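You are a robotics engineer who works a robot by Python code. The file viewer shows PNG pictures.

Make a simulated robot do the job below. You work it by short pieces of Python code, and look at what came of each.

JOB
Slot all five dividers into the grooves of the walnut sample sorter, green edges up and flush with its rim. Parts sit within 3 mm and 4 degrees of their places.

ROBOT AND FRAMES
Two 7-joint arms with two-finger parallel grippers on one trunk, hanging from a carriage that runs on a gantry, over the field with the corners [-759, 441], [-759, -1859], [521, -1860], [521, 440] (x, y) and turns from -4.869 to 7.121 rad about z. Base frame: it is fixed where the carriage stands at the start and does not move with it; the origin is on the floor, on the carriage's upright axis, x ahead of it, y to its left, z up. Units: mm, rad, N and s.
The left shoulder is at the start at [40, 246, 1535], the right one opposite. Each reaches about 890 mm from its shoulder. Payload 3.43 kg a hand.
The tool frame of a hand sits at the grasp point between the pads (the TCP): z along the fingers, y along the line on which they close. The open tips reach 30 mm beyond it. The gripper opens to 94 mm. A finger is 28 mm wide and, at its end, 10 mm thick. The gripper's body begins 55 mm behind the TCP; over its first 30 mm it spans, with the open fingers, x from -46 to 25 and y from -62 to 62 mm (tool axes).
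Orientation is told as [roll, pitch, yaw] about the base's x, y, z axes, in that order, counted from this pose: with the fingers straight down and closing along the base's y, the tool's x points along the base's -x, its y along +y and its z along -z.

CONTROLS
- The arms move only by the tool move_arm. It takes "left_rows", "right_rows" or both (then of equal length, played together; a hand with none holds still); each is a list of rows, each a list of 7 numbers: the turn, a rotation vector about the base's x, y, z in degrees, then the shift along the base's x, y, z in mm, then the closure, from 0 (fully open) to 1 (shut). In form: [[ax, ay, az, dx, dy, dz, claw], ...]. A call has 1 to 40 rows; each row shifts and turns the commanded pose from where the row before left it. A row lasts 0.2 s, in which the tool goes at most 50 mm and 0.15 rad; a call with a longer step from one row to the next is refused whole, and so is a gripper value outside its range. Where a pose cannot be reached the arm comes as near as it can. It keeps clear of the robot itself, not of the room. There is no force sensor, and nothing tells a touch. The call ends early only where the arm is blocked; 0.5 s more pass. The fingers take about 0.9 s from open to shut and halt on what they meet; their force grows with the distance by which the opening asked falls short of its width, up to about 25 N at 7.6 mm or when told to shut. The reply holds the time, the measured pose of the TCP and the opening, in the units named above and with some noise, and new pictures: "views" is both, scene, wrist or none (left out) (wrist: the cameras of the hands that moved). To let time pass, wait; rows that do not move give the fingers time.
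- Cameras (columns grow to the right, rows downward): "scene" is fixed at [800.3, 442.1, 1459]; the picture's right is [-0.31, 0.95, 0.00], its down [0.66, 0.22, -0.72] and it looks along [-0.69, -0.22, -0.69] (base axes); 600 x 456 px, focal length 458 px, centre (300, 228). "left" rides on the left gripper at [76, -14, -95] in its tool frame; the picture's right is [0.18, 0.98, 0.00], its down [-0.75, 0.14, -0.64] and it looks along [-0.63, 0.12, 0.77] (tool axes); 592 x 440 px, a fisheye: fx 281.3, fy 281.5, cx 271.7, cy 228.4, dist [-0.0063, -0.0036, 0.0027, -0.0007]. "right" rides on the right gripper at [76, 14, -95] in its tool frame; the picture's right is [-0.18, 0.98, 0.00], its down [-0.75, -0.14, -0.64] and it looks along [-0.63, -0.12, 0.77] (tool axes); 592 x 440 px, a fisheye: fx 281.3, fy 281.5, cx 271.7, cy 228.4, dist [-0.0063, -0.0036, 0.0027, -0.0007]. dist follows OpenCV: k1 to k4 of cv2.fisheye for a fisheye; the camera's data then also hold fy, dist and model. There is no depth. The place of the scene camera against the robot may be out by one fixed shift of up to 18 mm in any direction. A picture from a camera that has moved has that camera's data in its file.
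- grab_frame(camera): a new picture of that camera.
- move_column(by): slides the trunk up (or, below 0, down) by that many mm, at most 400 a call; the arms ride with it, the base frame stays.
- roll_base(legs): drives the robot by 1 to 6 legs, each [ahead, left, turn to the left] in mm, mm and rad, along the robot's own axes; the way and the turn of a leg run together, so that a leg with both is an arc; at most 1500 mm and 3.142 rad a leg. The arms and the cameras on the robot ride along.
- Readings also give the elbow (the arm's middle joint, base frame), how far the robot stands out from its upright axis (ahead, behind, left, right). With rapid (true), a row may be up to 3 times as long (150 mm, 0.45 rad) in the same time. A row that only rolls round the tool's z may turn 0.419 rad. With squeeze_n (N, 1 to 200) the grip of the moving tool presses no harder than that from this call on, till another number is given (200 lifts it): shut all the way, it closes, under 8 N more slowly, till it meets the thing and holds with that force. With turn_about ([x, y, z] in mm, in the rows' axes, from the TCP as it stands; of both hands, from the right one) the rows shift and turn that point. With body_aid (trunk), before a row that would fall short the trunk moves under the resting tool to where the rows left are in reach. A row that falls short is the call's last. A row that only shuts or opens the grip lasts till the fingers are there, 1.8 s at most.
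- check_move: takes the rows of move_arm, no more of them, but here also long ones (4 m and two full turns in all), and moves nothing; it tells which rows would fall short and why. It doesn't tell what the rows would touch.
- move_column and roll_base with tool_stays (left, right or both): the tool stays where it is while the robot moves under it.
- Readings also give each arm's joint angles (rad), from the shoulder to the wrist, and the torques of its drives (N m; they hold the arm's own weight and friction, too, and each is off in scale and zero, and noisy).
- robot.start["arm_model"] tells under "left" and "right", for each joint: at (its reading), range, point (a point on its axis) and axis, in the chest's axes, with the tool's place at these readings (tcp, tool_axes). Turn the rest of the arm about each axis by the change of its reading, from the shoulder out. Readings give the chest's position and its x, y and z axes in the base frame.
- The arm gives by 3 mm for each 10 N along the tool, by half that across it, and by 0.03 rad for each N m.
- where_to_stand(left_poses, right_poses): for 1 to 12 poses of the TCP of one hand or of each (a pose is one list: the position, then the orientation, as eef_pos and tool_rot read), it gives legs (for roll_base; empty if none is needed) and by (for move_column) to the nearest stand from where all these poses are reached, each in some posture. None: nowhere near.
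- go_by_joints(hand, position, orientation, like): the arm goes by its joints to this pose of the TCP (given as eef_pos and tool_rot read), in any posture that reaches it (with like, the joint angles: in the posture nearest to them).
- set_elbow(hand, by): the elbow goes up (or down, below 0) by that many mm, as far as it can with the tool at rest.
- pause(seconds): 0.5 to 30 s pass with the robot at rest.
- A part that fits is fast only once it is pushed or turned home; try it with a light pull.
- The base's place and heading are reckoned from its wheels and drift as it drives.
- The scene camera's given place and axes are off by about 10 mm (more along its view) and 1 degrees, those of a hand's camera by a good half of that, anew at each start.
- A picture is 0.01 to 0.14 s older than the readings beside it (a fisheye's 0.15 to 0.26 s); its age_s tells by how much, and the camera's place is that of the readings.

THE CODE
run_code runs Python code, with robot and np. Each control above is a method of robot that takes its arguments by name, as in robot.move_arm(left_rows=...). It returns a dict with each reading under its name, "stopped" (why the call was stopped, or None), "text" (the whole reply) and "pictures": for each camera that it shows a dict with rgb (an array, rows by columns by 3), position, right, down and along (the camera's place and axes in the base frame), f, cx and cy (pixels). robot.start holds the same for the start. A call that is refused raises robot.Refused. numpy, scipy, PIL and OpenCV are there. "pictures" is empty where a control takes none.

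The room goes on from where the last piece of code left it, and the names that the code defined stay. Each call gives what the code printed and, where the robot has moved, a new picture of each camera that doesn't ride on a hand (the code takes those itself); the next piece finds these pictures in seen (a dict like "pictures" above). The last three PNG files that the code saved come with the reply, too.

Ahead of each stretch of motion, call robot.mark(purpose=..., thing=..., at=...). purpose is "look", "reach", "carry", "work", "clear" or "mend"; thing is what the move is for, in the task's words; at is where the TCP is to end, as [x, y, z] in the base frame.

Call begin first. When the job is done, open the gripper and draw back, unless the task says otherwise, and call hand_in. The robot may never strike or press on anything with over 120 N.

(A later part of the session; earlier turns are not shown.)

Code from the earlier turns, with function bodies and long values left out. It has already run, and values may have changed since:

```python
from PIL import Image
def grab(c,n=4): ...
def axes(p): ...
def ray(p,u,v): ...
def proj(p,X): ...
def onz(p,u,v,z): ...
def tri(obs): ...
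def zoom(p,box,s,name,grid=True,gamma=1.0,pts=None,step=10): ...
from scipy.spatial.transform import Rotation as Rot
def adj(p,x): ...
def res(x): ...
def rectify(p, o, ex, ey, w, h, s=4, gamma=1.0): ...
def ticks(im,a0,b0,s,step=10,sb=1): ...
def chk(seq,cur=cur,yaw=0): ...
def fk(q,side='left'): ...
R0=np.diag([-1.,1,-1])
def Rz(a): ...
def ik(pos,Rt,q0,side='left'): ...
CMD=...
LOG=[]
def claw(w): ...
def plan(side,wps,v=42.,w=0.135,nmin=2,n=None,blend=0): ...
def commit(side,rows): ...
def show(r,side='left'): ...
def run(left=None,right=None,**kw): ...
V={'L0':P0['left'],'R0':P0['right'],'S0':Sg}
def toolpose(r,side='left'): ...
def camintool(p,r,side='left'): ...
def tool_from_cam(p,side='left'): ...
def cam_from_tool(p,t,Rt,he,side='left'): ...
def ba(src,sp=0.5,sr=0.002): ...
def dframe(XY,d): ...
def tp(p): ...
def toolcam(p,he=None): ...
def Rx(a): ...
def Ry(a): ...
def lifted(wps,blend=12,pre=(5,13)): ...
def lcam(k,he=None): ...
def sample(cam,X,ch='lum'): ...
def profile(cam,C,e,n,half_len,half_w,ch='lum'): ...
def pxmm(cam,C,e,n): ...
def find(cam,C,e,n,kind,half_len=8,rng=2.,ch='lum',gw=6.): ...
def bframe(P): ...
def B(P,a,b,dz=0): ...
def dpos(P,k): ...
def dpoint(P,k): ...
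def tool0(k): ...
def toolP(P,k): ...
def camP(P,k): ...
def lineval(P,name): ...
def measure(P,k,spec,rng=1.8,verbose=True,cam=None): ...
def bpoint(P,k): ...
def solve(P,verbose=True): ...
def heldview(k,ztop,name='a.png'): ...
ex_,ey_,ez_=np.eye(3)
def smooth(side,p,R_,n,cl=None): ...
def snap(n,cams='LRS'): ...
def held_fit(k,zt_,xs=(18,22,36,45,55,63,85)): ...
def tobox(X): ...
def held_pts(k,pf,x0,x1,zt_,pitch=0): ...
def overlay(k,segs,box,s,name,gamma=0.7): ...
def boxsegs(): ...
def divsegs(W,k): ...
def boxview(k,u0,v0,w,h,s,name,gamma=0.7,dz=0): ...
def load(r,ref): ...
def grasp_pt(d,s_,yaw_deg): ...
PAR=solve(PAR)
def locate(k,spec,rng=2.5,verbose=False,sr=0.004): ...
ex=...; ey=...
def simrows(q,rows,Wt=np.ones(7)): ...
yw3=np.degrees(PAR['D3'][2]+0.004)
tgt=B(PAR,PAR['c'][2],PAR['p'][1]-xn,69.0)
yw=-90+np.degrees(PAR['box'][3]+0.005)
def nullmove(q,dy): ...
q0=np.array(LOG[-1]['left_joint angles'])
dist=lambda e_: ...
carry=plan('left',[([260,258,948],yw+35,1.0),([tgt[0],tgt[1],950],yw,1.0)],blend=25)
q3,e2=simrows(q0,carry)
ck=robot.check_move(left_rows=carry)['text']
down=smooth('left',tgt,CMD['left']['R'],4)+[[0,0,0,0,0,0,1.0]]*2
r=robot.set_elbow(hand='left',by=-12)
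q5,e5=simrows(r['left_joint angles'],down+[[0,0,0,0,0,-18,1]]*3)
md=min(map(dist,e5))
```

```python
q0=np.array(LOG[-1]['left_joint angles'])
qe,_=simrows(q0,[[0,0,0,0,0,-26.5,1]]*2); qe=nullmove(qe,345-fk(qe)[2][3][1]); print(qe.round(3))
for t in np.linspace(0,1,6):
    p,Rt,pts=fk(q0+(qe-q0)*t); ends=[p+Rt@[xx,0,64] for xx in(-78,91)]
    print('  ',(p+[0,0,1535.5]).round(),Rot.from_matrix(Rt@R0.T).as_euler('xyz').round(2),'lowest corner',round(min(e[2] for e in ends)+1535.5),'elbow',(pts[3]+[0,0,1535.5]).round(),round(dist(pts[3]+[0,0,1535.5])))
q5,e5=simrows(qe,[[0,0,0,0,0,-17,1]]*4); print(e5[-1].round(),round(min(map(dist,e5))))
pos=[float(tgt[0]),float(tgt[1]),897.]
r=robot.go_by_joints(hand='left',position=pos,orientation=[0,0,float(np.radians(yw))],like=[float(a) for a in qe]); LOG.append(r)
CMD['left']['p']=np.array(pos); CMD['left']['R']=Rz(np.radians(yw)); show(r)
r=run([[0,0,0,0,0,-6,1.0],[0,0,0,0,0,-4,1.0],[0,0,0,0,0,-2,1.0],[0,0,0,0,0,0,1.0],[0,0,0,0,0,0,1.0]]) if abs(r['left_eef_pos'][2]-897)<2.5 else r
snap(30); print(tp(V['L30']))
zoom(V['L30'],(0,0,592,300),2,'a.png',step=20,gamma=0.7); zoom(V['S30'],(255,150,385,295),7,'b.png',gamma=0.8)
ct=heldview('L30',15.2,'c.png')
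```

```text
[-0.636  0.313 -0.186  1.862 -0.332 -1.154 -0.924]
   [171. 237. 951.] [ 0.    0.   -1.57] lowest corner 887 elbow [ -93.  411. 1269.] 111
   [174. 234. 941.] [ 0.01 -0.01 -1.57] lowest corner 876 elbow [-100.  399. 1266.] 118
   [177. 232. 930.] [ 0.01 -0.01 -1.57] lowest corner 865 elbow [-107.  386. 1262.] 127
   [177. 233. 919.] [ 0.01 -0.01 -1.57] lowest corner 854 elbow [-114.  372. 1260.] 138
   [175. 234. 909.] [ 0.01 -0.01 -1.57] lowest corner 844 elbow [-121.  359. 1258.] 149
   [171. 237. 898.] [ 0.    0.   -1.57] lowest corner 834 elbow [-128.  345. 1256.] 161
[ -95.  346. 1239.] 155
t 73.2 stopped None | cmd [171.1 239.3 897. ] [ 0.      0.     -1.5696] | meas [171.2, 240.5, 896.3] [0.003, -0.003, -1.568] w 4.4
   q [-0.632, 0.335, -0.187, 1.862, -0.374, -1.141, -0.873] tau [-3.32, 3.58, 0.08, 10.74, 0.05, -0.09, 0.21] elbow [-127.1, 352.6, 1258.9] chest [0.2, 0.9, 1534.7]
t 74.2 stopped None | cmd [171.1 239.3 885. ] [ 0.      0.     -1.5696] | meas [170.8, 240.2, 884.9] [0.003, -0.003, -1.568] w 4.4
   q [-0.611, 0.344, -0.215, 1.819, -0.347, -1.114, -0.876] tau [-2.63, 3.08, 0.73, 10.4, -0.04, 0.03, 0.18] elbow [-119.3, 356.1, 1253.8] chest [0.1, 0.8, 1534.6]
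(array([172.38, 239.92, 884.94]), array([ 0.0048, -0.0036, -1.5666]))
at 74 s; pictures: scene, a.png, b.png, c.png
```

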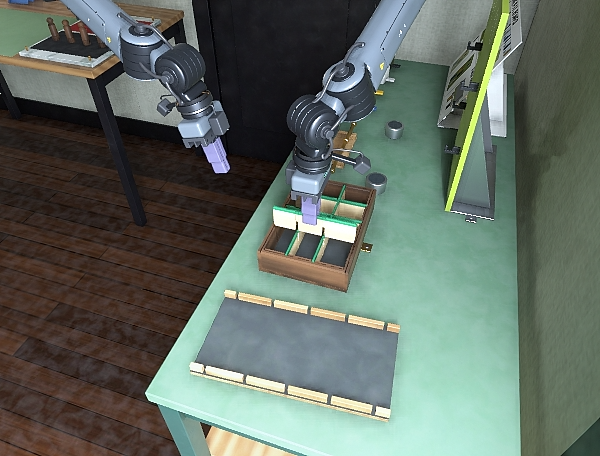

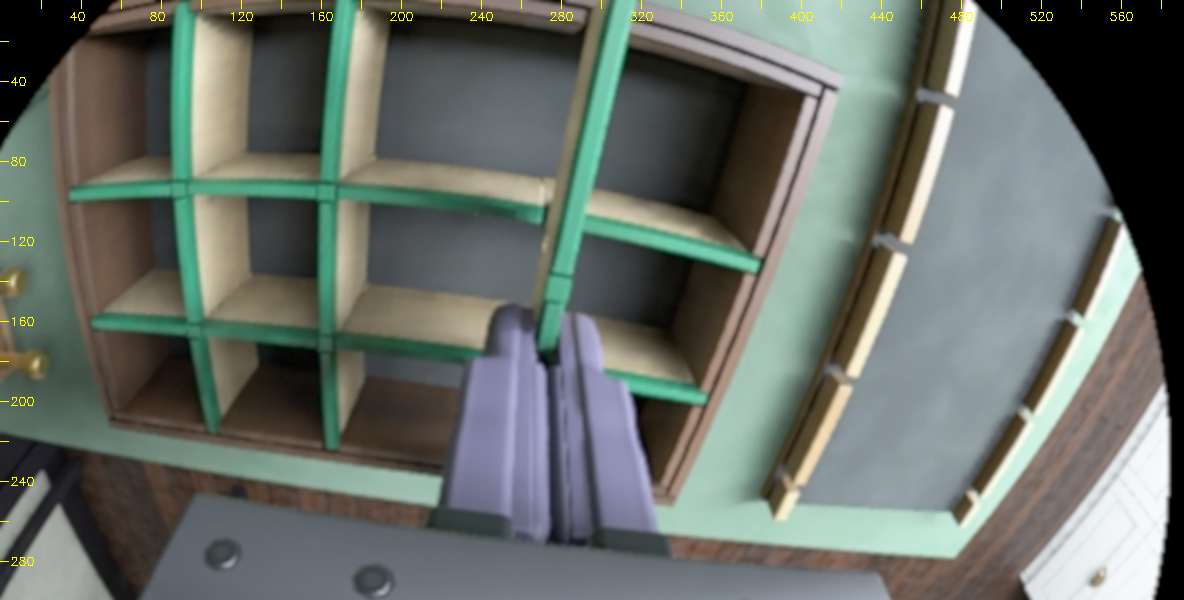

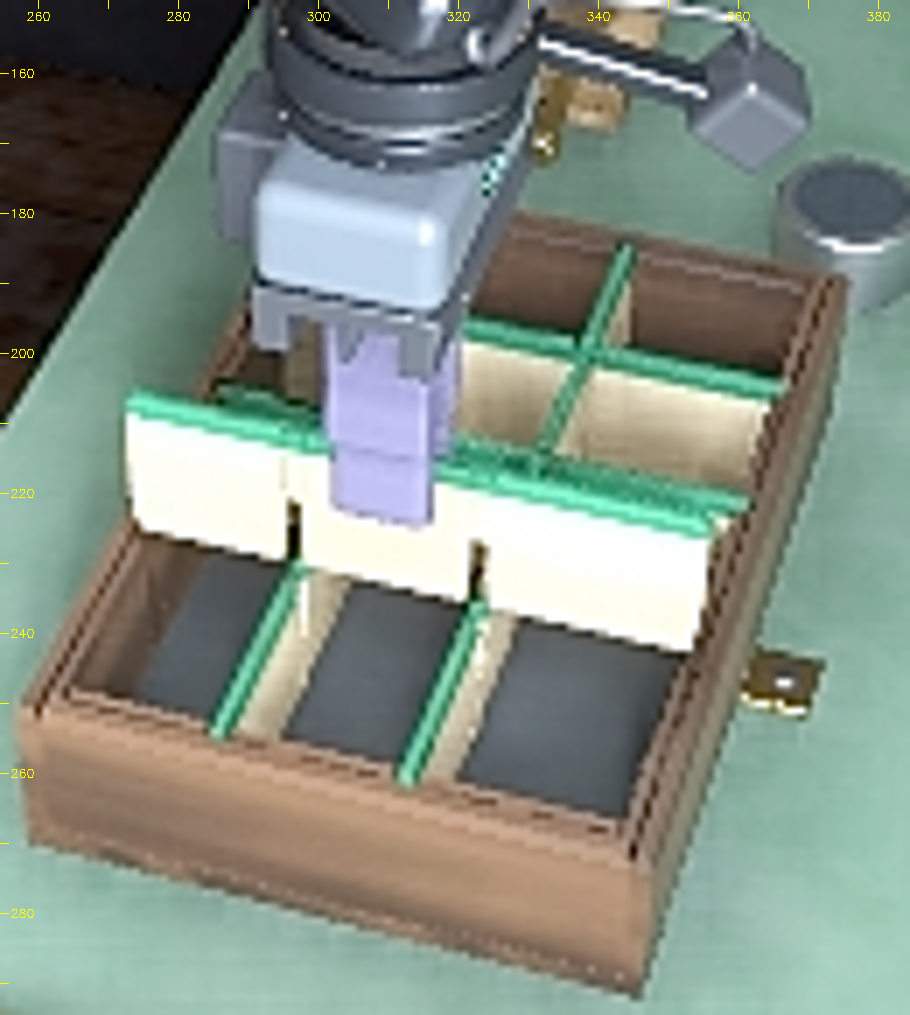

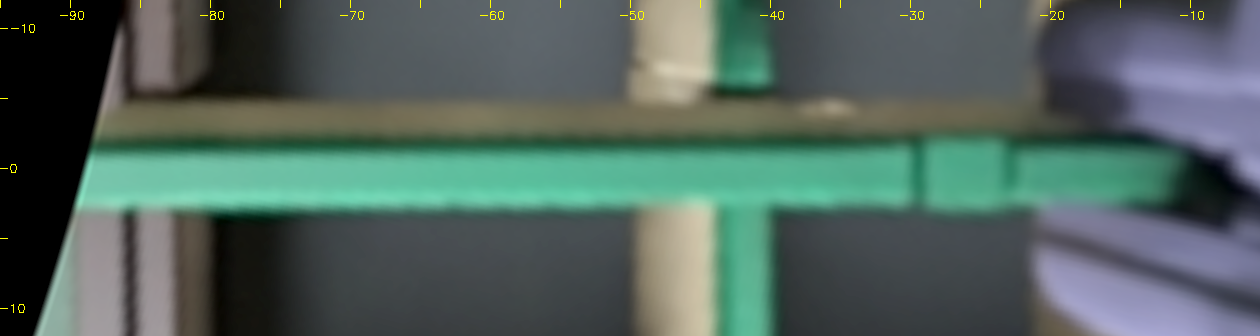

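```python
specZ={'sy1':[135,160,205,230],'oy1':[205,225,240],'sy0':[20,35,80,130,145],'oy0':[20,35,80,135],'sx1':[20,35,75,90,130,155],'ox1':[20,35,75,130,155],'sx0':[20,75,130],'ox0':[20,75,130]}
k='L30'; locate(k,specZ,verbose=True)
pf=held_fit(k,15.4,xs=(19,34,52,60,68,76)); print(pf)
ct=toolcam(V[k],PAR['heL']); xs_=[find(ct,[a,0.3,15.4],ey_,ex_,'dark',1,2,'g')[0]+a for a in (29.5,23)]; xn=np.mean(xs_); print(xs_)
x1=xn+(PAR['dim'][1]-1.04-PAR['p'][1]); W=held_pts(k,pf,x1-168.1,x1,15.4); print(tobox(W).round(2),'groove u',PAR['c'][2])
cam=camP(PAR,k)
for vv in PAR['p']:
    print('v',vv.round(2),[np.round(find(cam,B(PAR,uu,vv-2.25),ex,ey,'up',4,2,'gr'),2) for uu in (130,160,215,235)])
print('notch low edge',np.round(find(cam,B(PAR,PAR['c'][2]-3.25,PAR['p'][1]),ey,ex,'down',1,2,'gr'),2),'groove low edge',np.round(find(cam,B(PAR,PAR['c'][2]-3.15,167.7),ey,ex,'down',1,2),2))
boxview(k,140,30,120,150,7,'a.png'); overlay('S30',boxsegs()+divsegs(W,'L30'),(262,195,372,260),11,'b.png')
```

```text
sy1 205:0.00(28) 230:0.00(34)
oy1 205:0.05(6) 225:0.05(6) 240:0.05(6)
sy0 20:-0.20(5) 35:-0.20(5) 80:-0.15(5) 130:-0.05(5) 145:-0.05(5)
oy0 20:0.65(5) 35:0.55(6) 80:0.55(8) 135:0.90(7)
sx1 20:0.00(19) 35:-0.05(18) 75:0.00(21) 90:0.00(22) 130:0.05(28) 155:0.10(33)
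ox1 20:-0.40(12) 35:-0.50(12) 75:-0.35(11) 130:-0.20(8) 155:-0.15(8)
sx0 20:0.00(3) 75:0.05(4) 130:0.10(3)
ox0 20:0.00(4) 75:0.05(7) 130:0.25(7)
L30 n 31 rms 0.51 d [-0.3726 -1.2954  0.0682 -0.0007 -0.0009 -0.0007] tool [171.22 238.77 884.99] [ 0.0048 -0.004  -1.5679] sd [0.3568 0.231  0.2282 0.0021 0.0023 0.0012]
[[19.   34.   52.   60.   68.   76.  ]
 [ 0.6   0.8   0.85  0.9   0.95  1.1 ]
 [ 0.7   0.9   1.05  1.05  1.05  1.05]
 [ 0.65  0.7   0.85  0.9   0.9   0.95]
 [10.67 12.29 13.03 12.61 11.64 10.45]]
[0.00676056 0.56849765]
[np.float64(29.350000000000154), np.float64(22.750000000000153)]
[[180.78   0.58  53.92]
 [180.8  168.68  53.25]
 [181.01   0.39   5.92]
 [181.03 168.49   5.25]] groove u 180.01634869040035
v 50.35 [array([1.95, 2.23, 0.  ]), array([1.95, 2.94, 0.  ]), array([1.95, 4.54, 0.  ]), array([-0.05, 17.32,  0.  ])]
v 105.1 [array([-0.05,  9.29,  0.  ]), array([0.2 , 2.81, 0.  ]), array([-0.25, 15.  ,  0.  ]), array([-0.25, 16.17,  0.  ])]
notch low edge [ 0.8  14.36  0.  ] groove low edge [ 0.25 14.96  0.  ]
at 74 s; pictures: a.png, b.png
```

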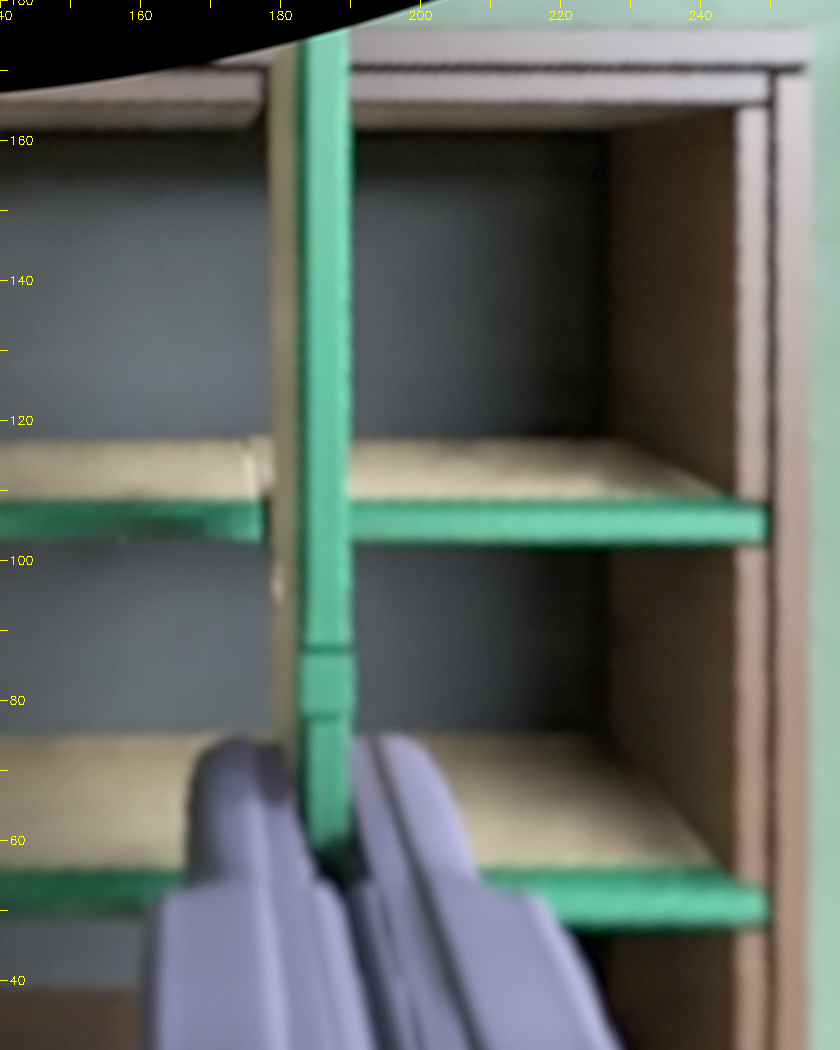

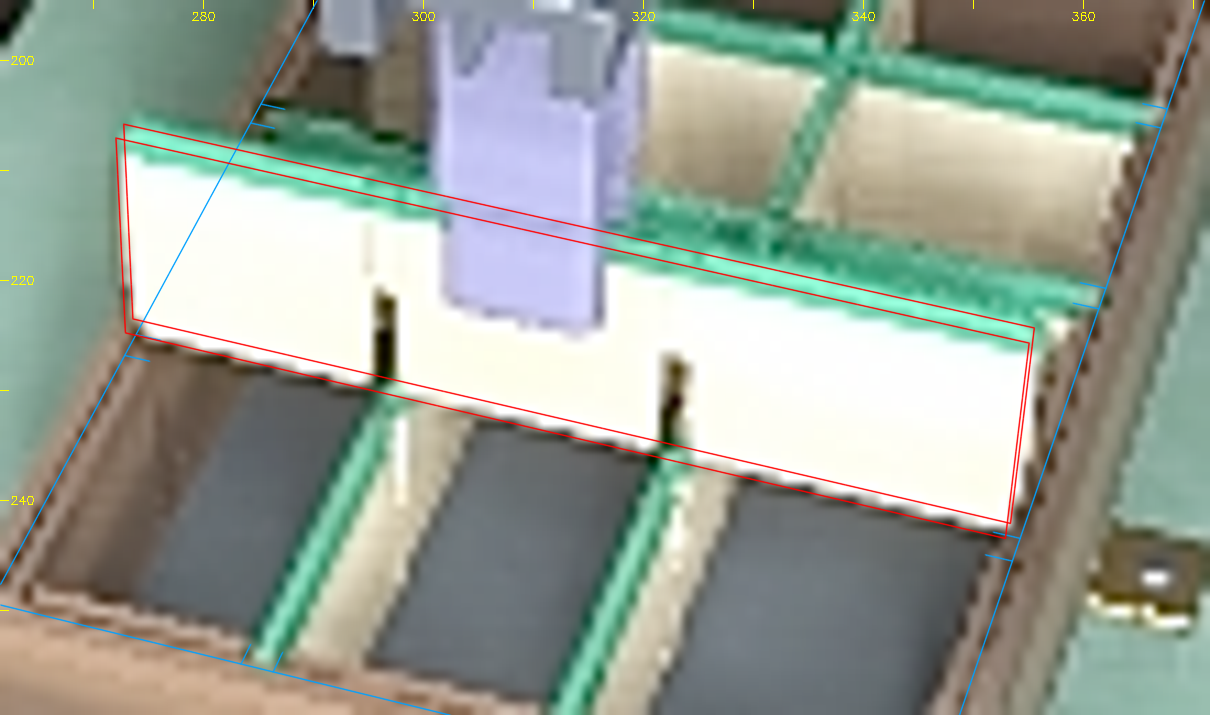

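```python
ref=LOG[-1]
rows=[[0,0,0,-0.5,0.25,-1.2,1.0],[0,0,0,-0.1,0,-3,1.0],[0,0,0,0,0,-4,1.0],[0,0,0,0,0,-4,1.0],[0,0,0,0,0,-2.5,1.0],[0,0,0,0,0,0,1.0]]
r=run(rows); print('load',load(r,ref)); snap(31)
k='L31'; locate(k,specZ)
ct=toolcam(V[k],PAR['heL']); print([find(ct,[a,0.3,15.4],ey_,ex_,'dark',1,2,'g')[0]+a for a in (29.5,23)])
W=held_pts(k,pf,x1-168.1,x1,15.4); print(tobox(W).round(2),'groove u',PAR['c'][2])
cam=camP(PAR,k)
print('notch low edge',np.round(find(cam,B(PAR,PAR['c'][2]-3.25,PAR['p'][1]),ey,ex,'down',1,2,'gr'),2))
boxview(k,140,30,120,150,6,'a.png'); zoom(V['S31'],(262,195,372,260),11,'b.png',gamma=0.8)
```

```text
t 75.6 stopped None | cmd [170.5 239.5 870.3] [ 0.      0.     -1.5696] | meas [170.0, 238.4, 869.6] [0.003, -0.003, -1.568] w 4.4
   q [-0.586, 0.353, -0.244, 1.763, -0.318, -1.079, -0.883] tau [-1.13, 3.61, 0.28, 9.77, 0.09, 0.11, 0.09] elbow [-111.6, 356.7, 1249.9] chest [0.1, 0.8, 1534.6]
load (np.float64(2.0850500651028088), np.float64(-0.19422393074682986))
L31 n 31 rms 0.48 d [ 0.883  -0.0001  0.6256  0.0004 -0.0016 -0.0001] tool [170.84 239.17 870.73] [ 0.0052 -0.0027 -1.5674] sd [0.3321 0.1943 0.2181 0.002  0.0022 0.0012]
[np.float64(29.300000000000153), np.float64(22.750000000000153)]
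[[180.45   1.01  39.56]
 [180.38 169.11  39.11]
 [180.7    0.88  -8.44]
 [180.63 168.98  -8.89]] groove u 180.01634869040035
notch low edge [0.55 9.49 0.  ]
at 76 s; pictures: scene, a.png, b.png
```

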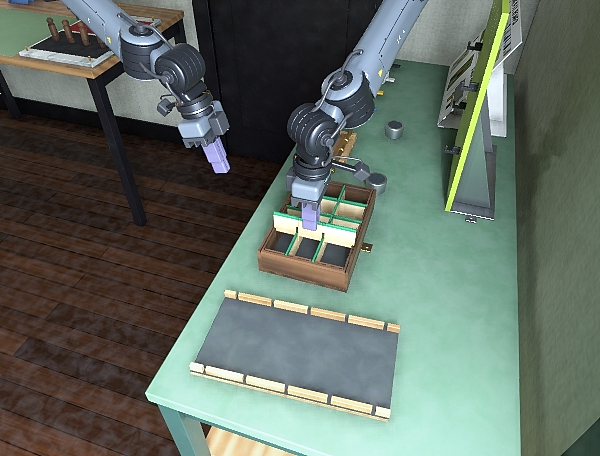

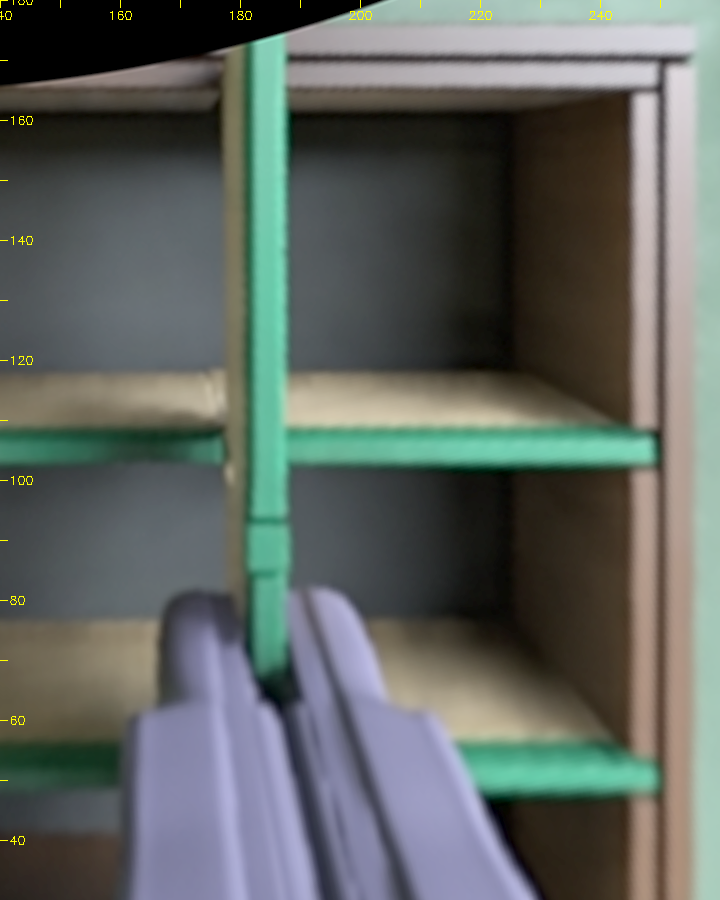

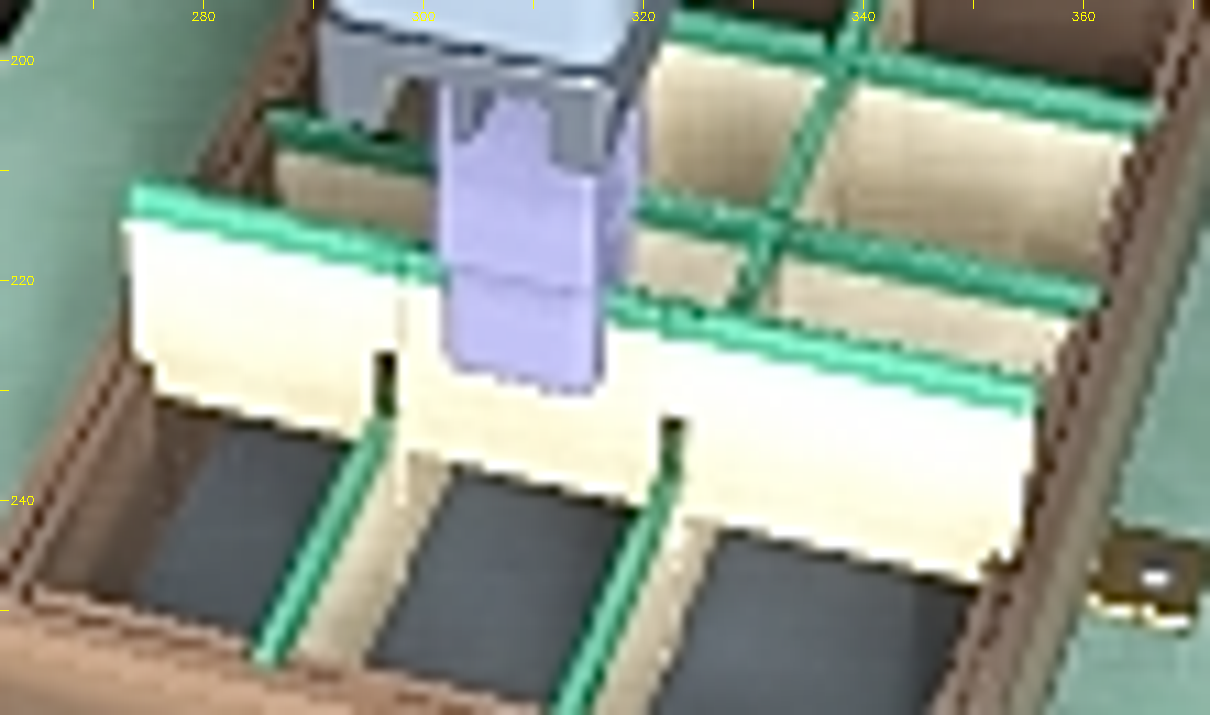

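```python
ref=LOG[-1]
rows=[[0,0,0,-0.1,0,-4,1.0],[0,0,0,0,0,-6,1.0],[0,0,0,0,0,-5,1.0],[0,0,0,0,0,-4,1.0],[0,0,0,0,0,-2.5,1.0]]
r=run(rows); F,dz=load(r,ref); print('load',F,dz)
if F<7 and dz<2.5:
    c=CMD['left']['p']; r=run(smooth('left',[c[0],c[1],828.8],CMD['left']['R'],4)+[[0,0,0,0,0,0,1.0]]); print('load',load(r,ref))
snap(32); print(tp(V['L32']))
zoom(V['L32'],(0,0,592,300),2,'c.png',gamma=.7,step=20); zoom(V['S32'],(255,150,385,295),7,'a.png',gamma=0.8)
```

```text
t 76.8 stopped None | cmd [170.4 239.5 848.8] [ 0.      0.     -1.5696] | meas [168.4, 239.3, 848.3] [0.003, -0.005, -1.57] w 4.4
   q [-0.55, 0.358, -0.281, 1.681, -0.279, -1.026, -0.897] tau [-2.24, 4.21, 1.15, 9.04, 0.12, -0.31, 0.22] elbow [-101.5, 358.1, 1244.6] chest [0.2, 0.6, 1534.7]
load 2.4932546559974282 -0.8032274552114131
t 77.9 stopped None | cmd [170.4 239.5 828.8] [ 0.      0.     -1.5696] | meas [171.1, 239.9, 830.8] [0.003, -0.003, -1.565] w 4.4
   q [-0.517, 0.342, -0.304, 1.602, -0.244, -0.986, -0.927] tau [-1.82, 3.55, 0.12, 7.84, 0.32, 0.02, 0.2] elbow [-88.6, 353.5, 1238.1] chest [-0.1, 0.2, 1535.1]
load (np.float64(6.797794808212204), np.float64(1.8592266015454015))
(array([172.49, 239.81, 830.52]), array([ 0.0037, -0.0035, -1.5676]))
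at 78 s; pictures: scene, c.png, a.png
```

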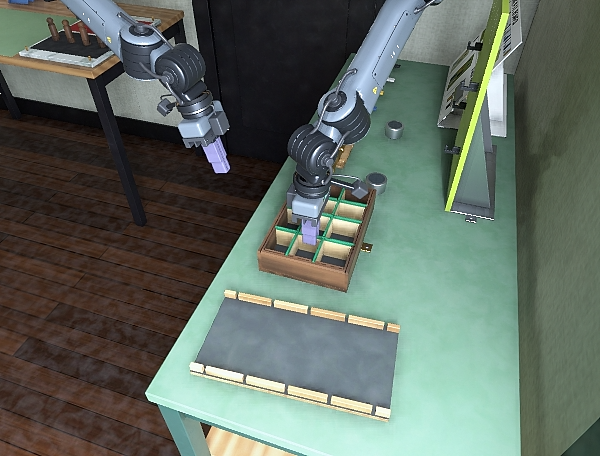

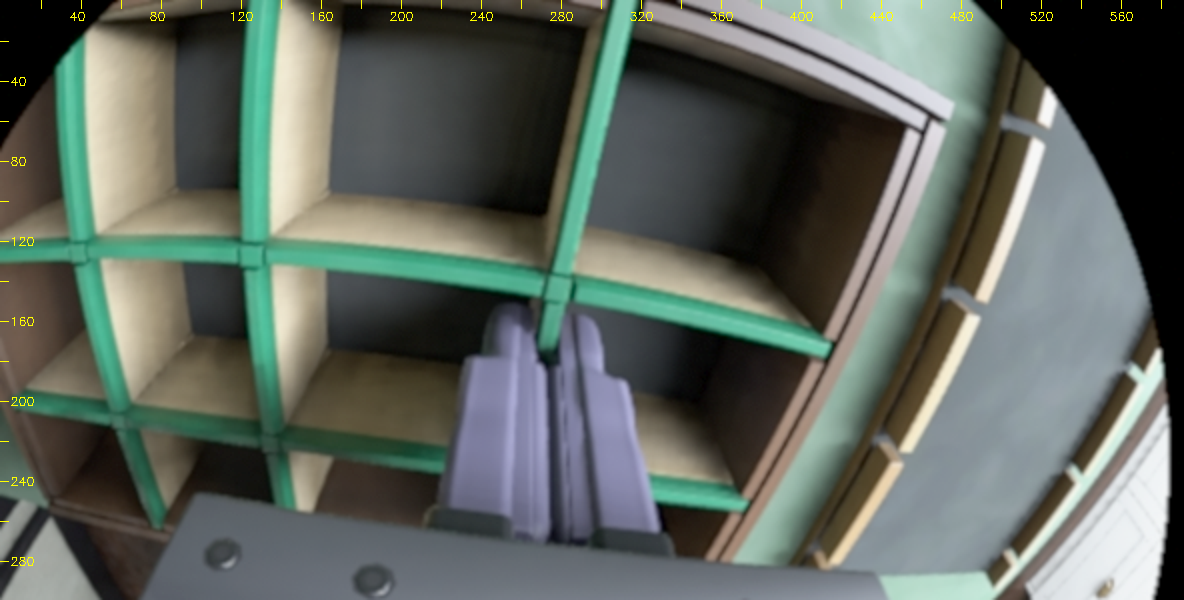

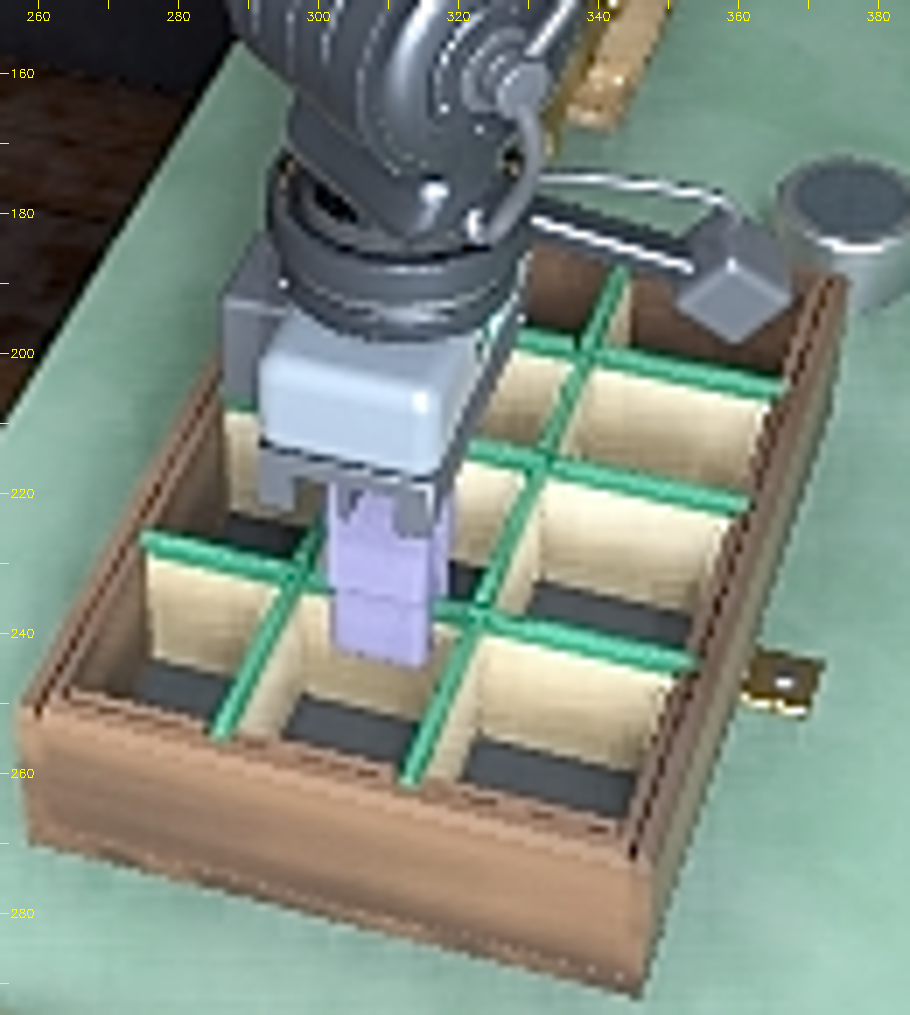

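```python
robot.mark(purpose='clear',thing='short divider with both notches down',at=[170,262,985])
r=run([[0,0,0,0,0,0,claw(24)]])
rows=[[0,0,0,0,0,14,claw(24)],[0,0,0,0,0,30,claw(24)],[0,0,0,0,5,40,0.5],[0,0,0,0,8,38,0.25],[0,0,0,0,7,25,0.0],[0,0,0,0,3,9,0.0],[0,0,0,0,0,0,0.0],[0,0,0,0,0,0,0.0]]
q5,e5=simrows(r['left_joint angles'],rows); print(e5[-1].round(),round(min(map(dist,e5))))
rr=[[0,0,0,0,0,0,0.0]]*len(rows)
assert min(map(dist,e5))>115
r=run(rows,rr); snap(33); print(tp(V['L33']))
k='L33'
locate(k,{'sy1':[20,35,80,135,160,205,230],'oy1':[20,35,80,150,205,240],'sy0':[20,35,80,130,150],'oy0':[20,35,80,135],'sx1':[20,35,75,90,130,155],'ox1':[20,35,75,130,155],'sx0':[20,75,130,155],'ox0':[20,75,130,155]})
boxview(k,-15,-15,280,200,4,'a.png'); boxview('S33',-15,-15,280,200,4,'b.png',gamma=0.8); zoom(V['R33'],(160,170,440,320),5,'c.png',gamma=0.7)
```

```text
t 78.8 stopped None | cmd [170.4 239.5 828.8] [ 0.      0.     -1.5696] | meas [169.5, 239.8, 829.6] [0.001, -0.003, -1.565] w 24.5
   q [-0.515, 0.344, -0.305, 1.595, -0.241, -0.983, -0.929] tau [-0.89, 2.89, 0.14, 9.74, 0.1, -0.06, 0.14] elbow [-90.1, 351.3, 1239.6] chest [-0.1, -0.0, 1534.8]
[-162.  257. 1262.] 149
t 80.5 stopped None | cmd [170.4 262.5 984.8] [ 0.      0.     -1.5696] | meas [170.4, 263.6, 984.8] [0.0, 0.0, -1.57] w 93.7
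   q [-0.724, 0.012, 0.211, 2.14, -0.81, -1.365, -0.923] tau [-3.36, 1.84, -0.11, 10.64, 0.09, -0.13, 0.22] elbow [-162.5, 256.2, 1261.9] chest [-0.1, 0.1, 1535.1]
t 80.5 stopped None | cmd [125.  25. 925.] [ 0.     -0.2618  1.5708] | meas [124.6, 24.0, 925.7] [0.003, -0.26, 1.571] w 93.8
   q [-0.138, 0.387, -1.127, 1.778, -0.321, -1.112, -0.101] tau [1.78, -1.73, -0.15, 8.64, -0.03, 0.33, 0.03] elbow [9.3, -348.7, 1211.0] chest [-0.1, 0.1, 1535.1]
(array([170.98, 264.68, 984.77]), array([ 0.0009,  0.0006, -1.5695]))
L33 n 37 rms 0.54 d [ 0.1077 -1.7073 -0.3909 -0.0009 -0.0005  0.0003] tool [170.8  262.43 984.39] [ 0.001  -0.0006 -1.5695] sd [0.6271 0.4278 0.3196 0.0024 0.0028 0.001 ]
at 81 s; pictures: scene, a.png, b.png, c.png
```

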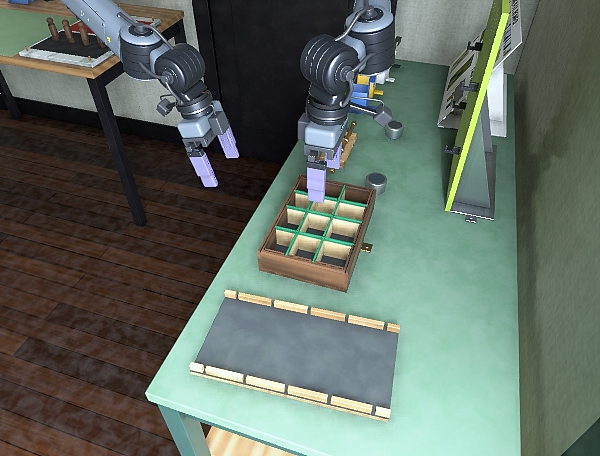

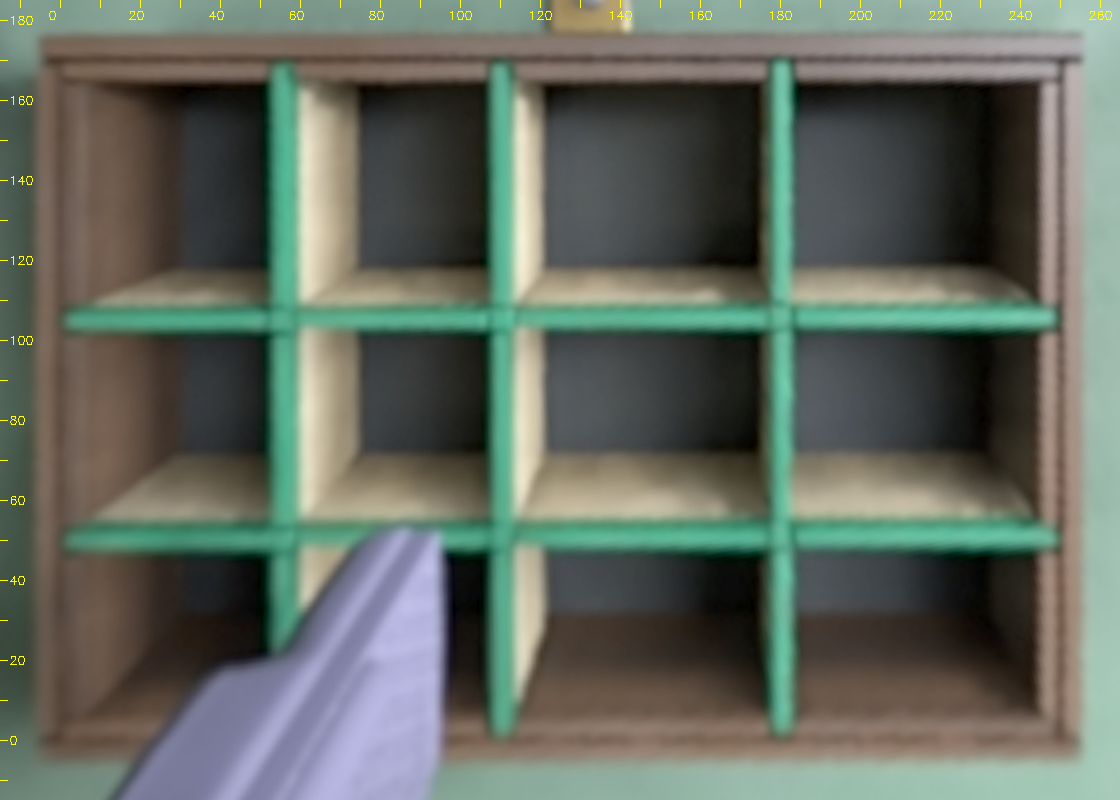

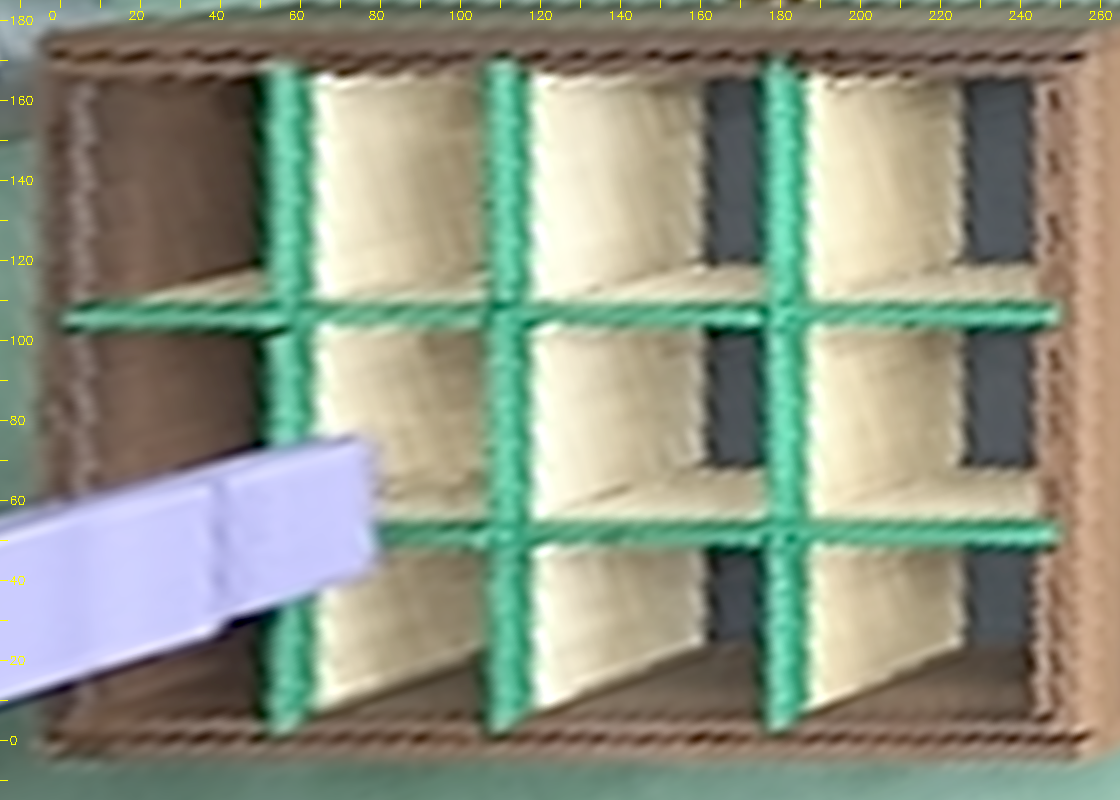

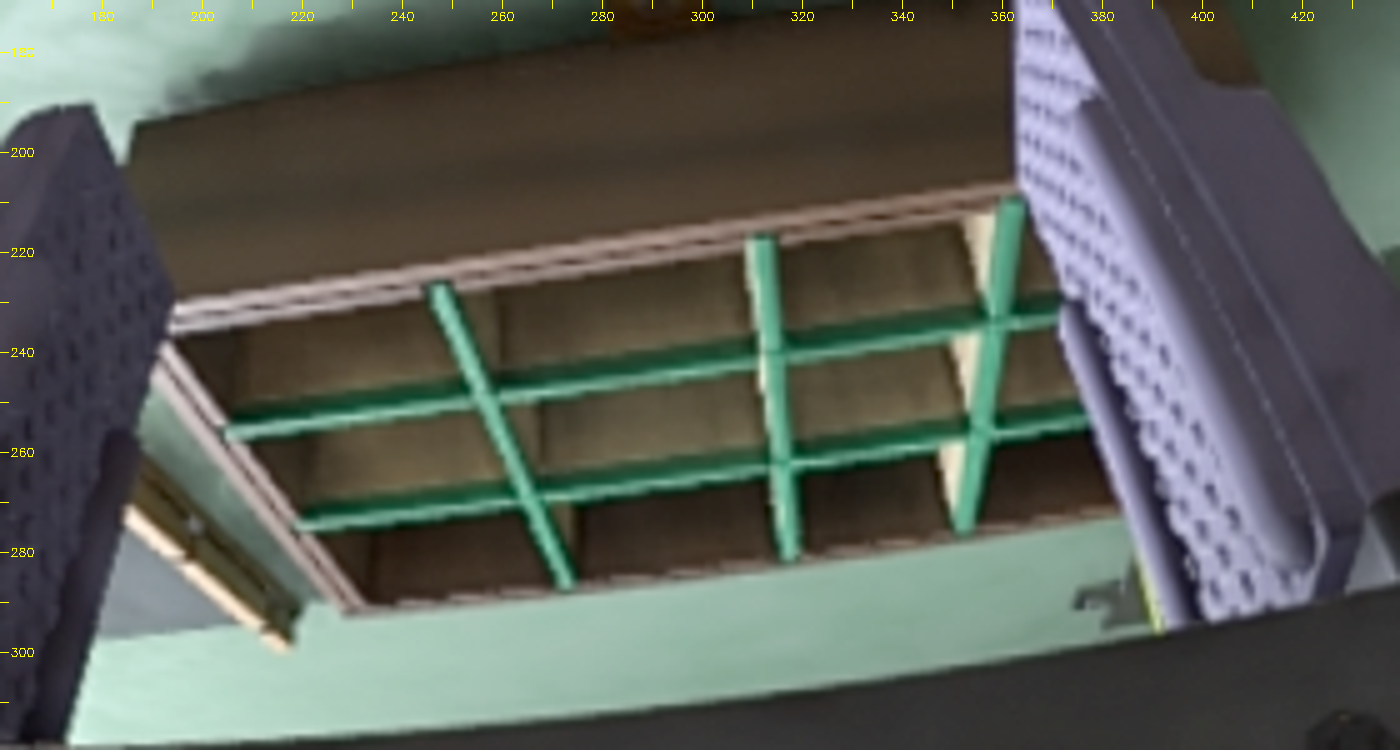

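```python
cl=camP(PAR,'L33'); cs=camP(PAR,'S33')
locate('R33',{'sy0':[75,90,130,155,205,230],'sx1':[20,35,75,130],'oy1':[35,80,140,210]},sr=0.004); cr=camP(PAR,'R33')
o,ex,ey=bframe(PAR)
def height(edgeA,edgeB):
    # two cameras see the two opposite top edges; solve for offset d and height h
    A=[];b=[]
    for cam,C,e,n,kind in (edgeA,edgeB):
        t=find(cam,C,e,n,kind,6,2.5,'gr')[0]; v_=C-cam['position']; A.append([1,(v_@n)/-v_[2]]); b.append(t)
    return np.linalg.solve(A,b).round(1)
for i,c_ in enumerate(PAR['c']):
    for vv in (25,78,140):
        if i==0 and vv==25: continue
        sg=-1
        print('cross',i,'v',vv,'[offset, height]',height((cl,B(PAR,c_-2.25,vv),ey,ex,'up'),(cs,B(PAR,c_-2.25,vv),ey,ex,'up')))
for j,p_ in enumerate(PAR['p']):
    for uu in (80,145,215):
        if j==0 and uu==80: continue
        print('long',j,'u',uu,'[offset, height]',height((cl,B(PAR,uu,p_-2.25),ex,ey,'up'),(cr,B(PAR,uu,p_+2.25),ex,ey,'down')))
d=np.abs(V['S33']['rgb'].astype(int)-V['S4']['rgb'].astype(int)).max(2)
Image.fromarray(np.hstack([V['S4']['rgb'],V['S33']['rgb'],np.repeat(np.clip(d*3,0,255).astype(np.uint8)[...,None],3,2)])).save('a.png')
```

```text
R33 n 10 rms 0.34 d [-0.0033 -1.2276 -0.5331  0.0012 -0.0001  0.0002] tool [124.94  22.85 925.48] [ 0.0008 -0.2627  1.5737] sd [1.2    1.1064 1.0844 0.0027 0.0027 0.0034]
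cross 0 v 78 [offset, height] [0.8 1.9]
cross 0 v 140 [offset, height] [0.5 1.4]
cross 1 v 25 [offset, height] [0.4 0.8]
cross 1 v 78 [offset, height] [0.4 0.9]
cross 1 v 140 [offset, height] [0.2 1. ]
cross 2 v 25 [offset, height] [0.2 1.1]
cross 2 v 78 [offset, height] [0.3 1.1]
cross 2 v 140 [offset, height] [0.2 1.3]
long 0 u 145 [offset, height] [0.1 0.6]
long 0 u 215 [offset, height] [0.4 0.6]
long 1 u 80 [offset, height] [0.2 1. ]
long 1 u 145 [offset, height] [0.3 0.9]
long 1 u 215 [offset, height] [0.4 1.1]
at 81 s; pictures: a.png
```

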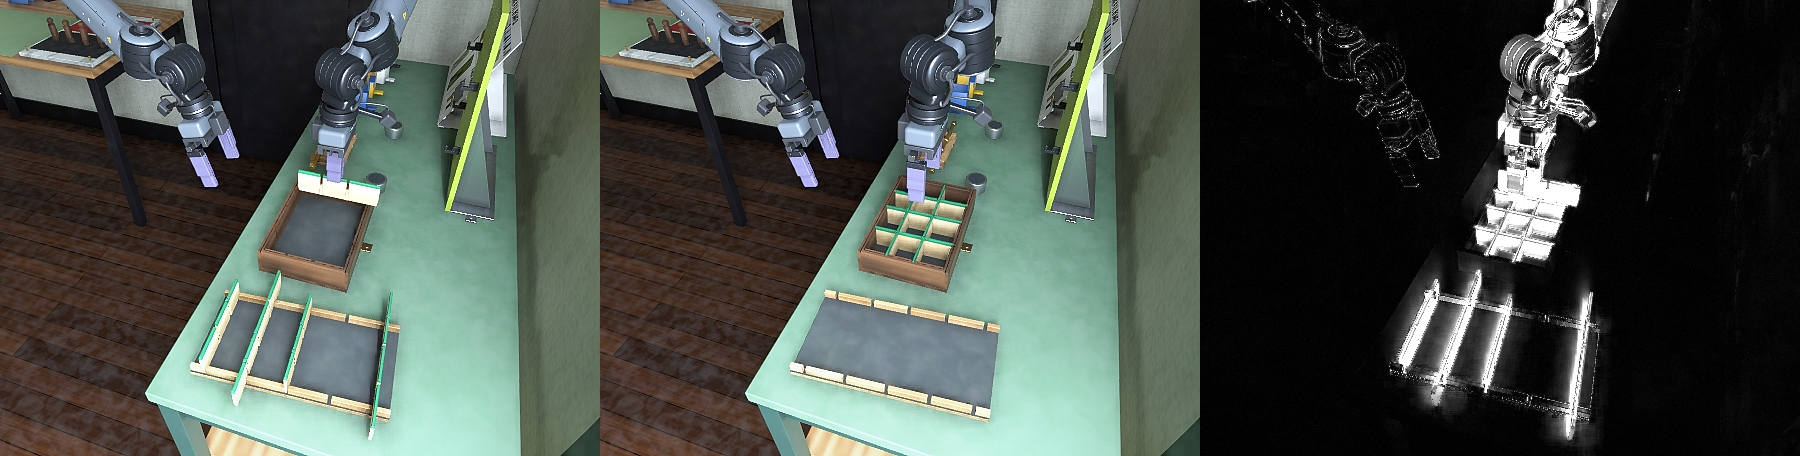

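Request:
hand_in()

```text
Handed in.
```

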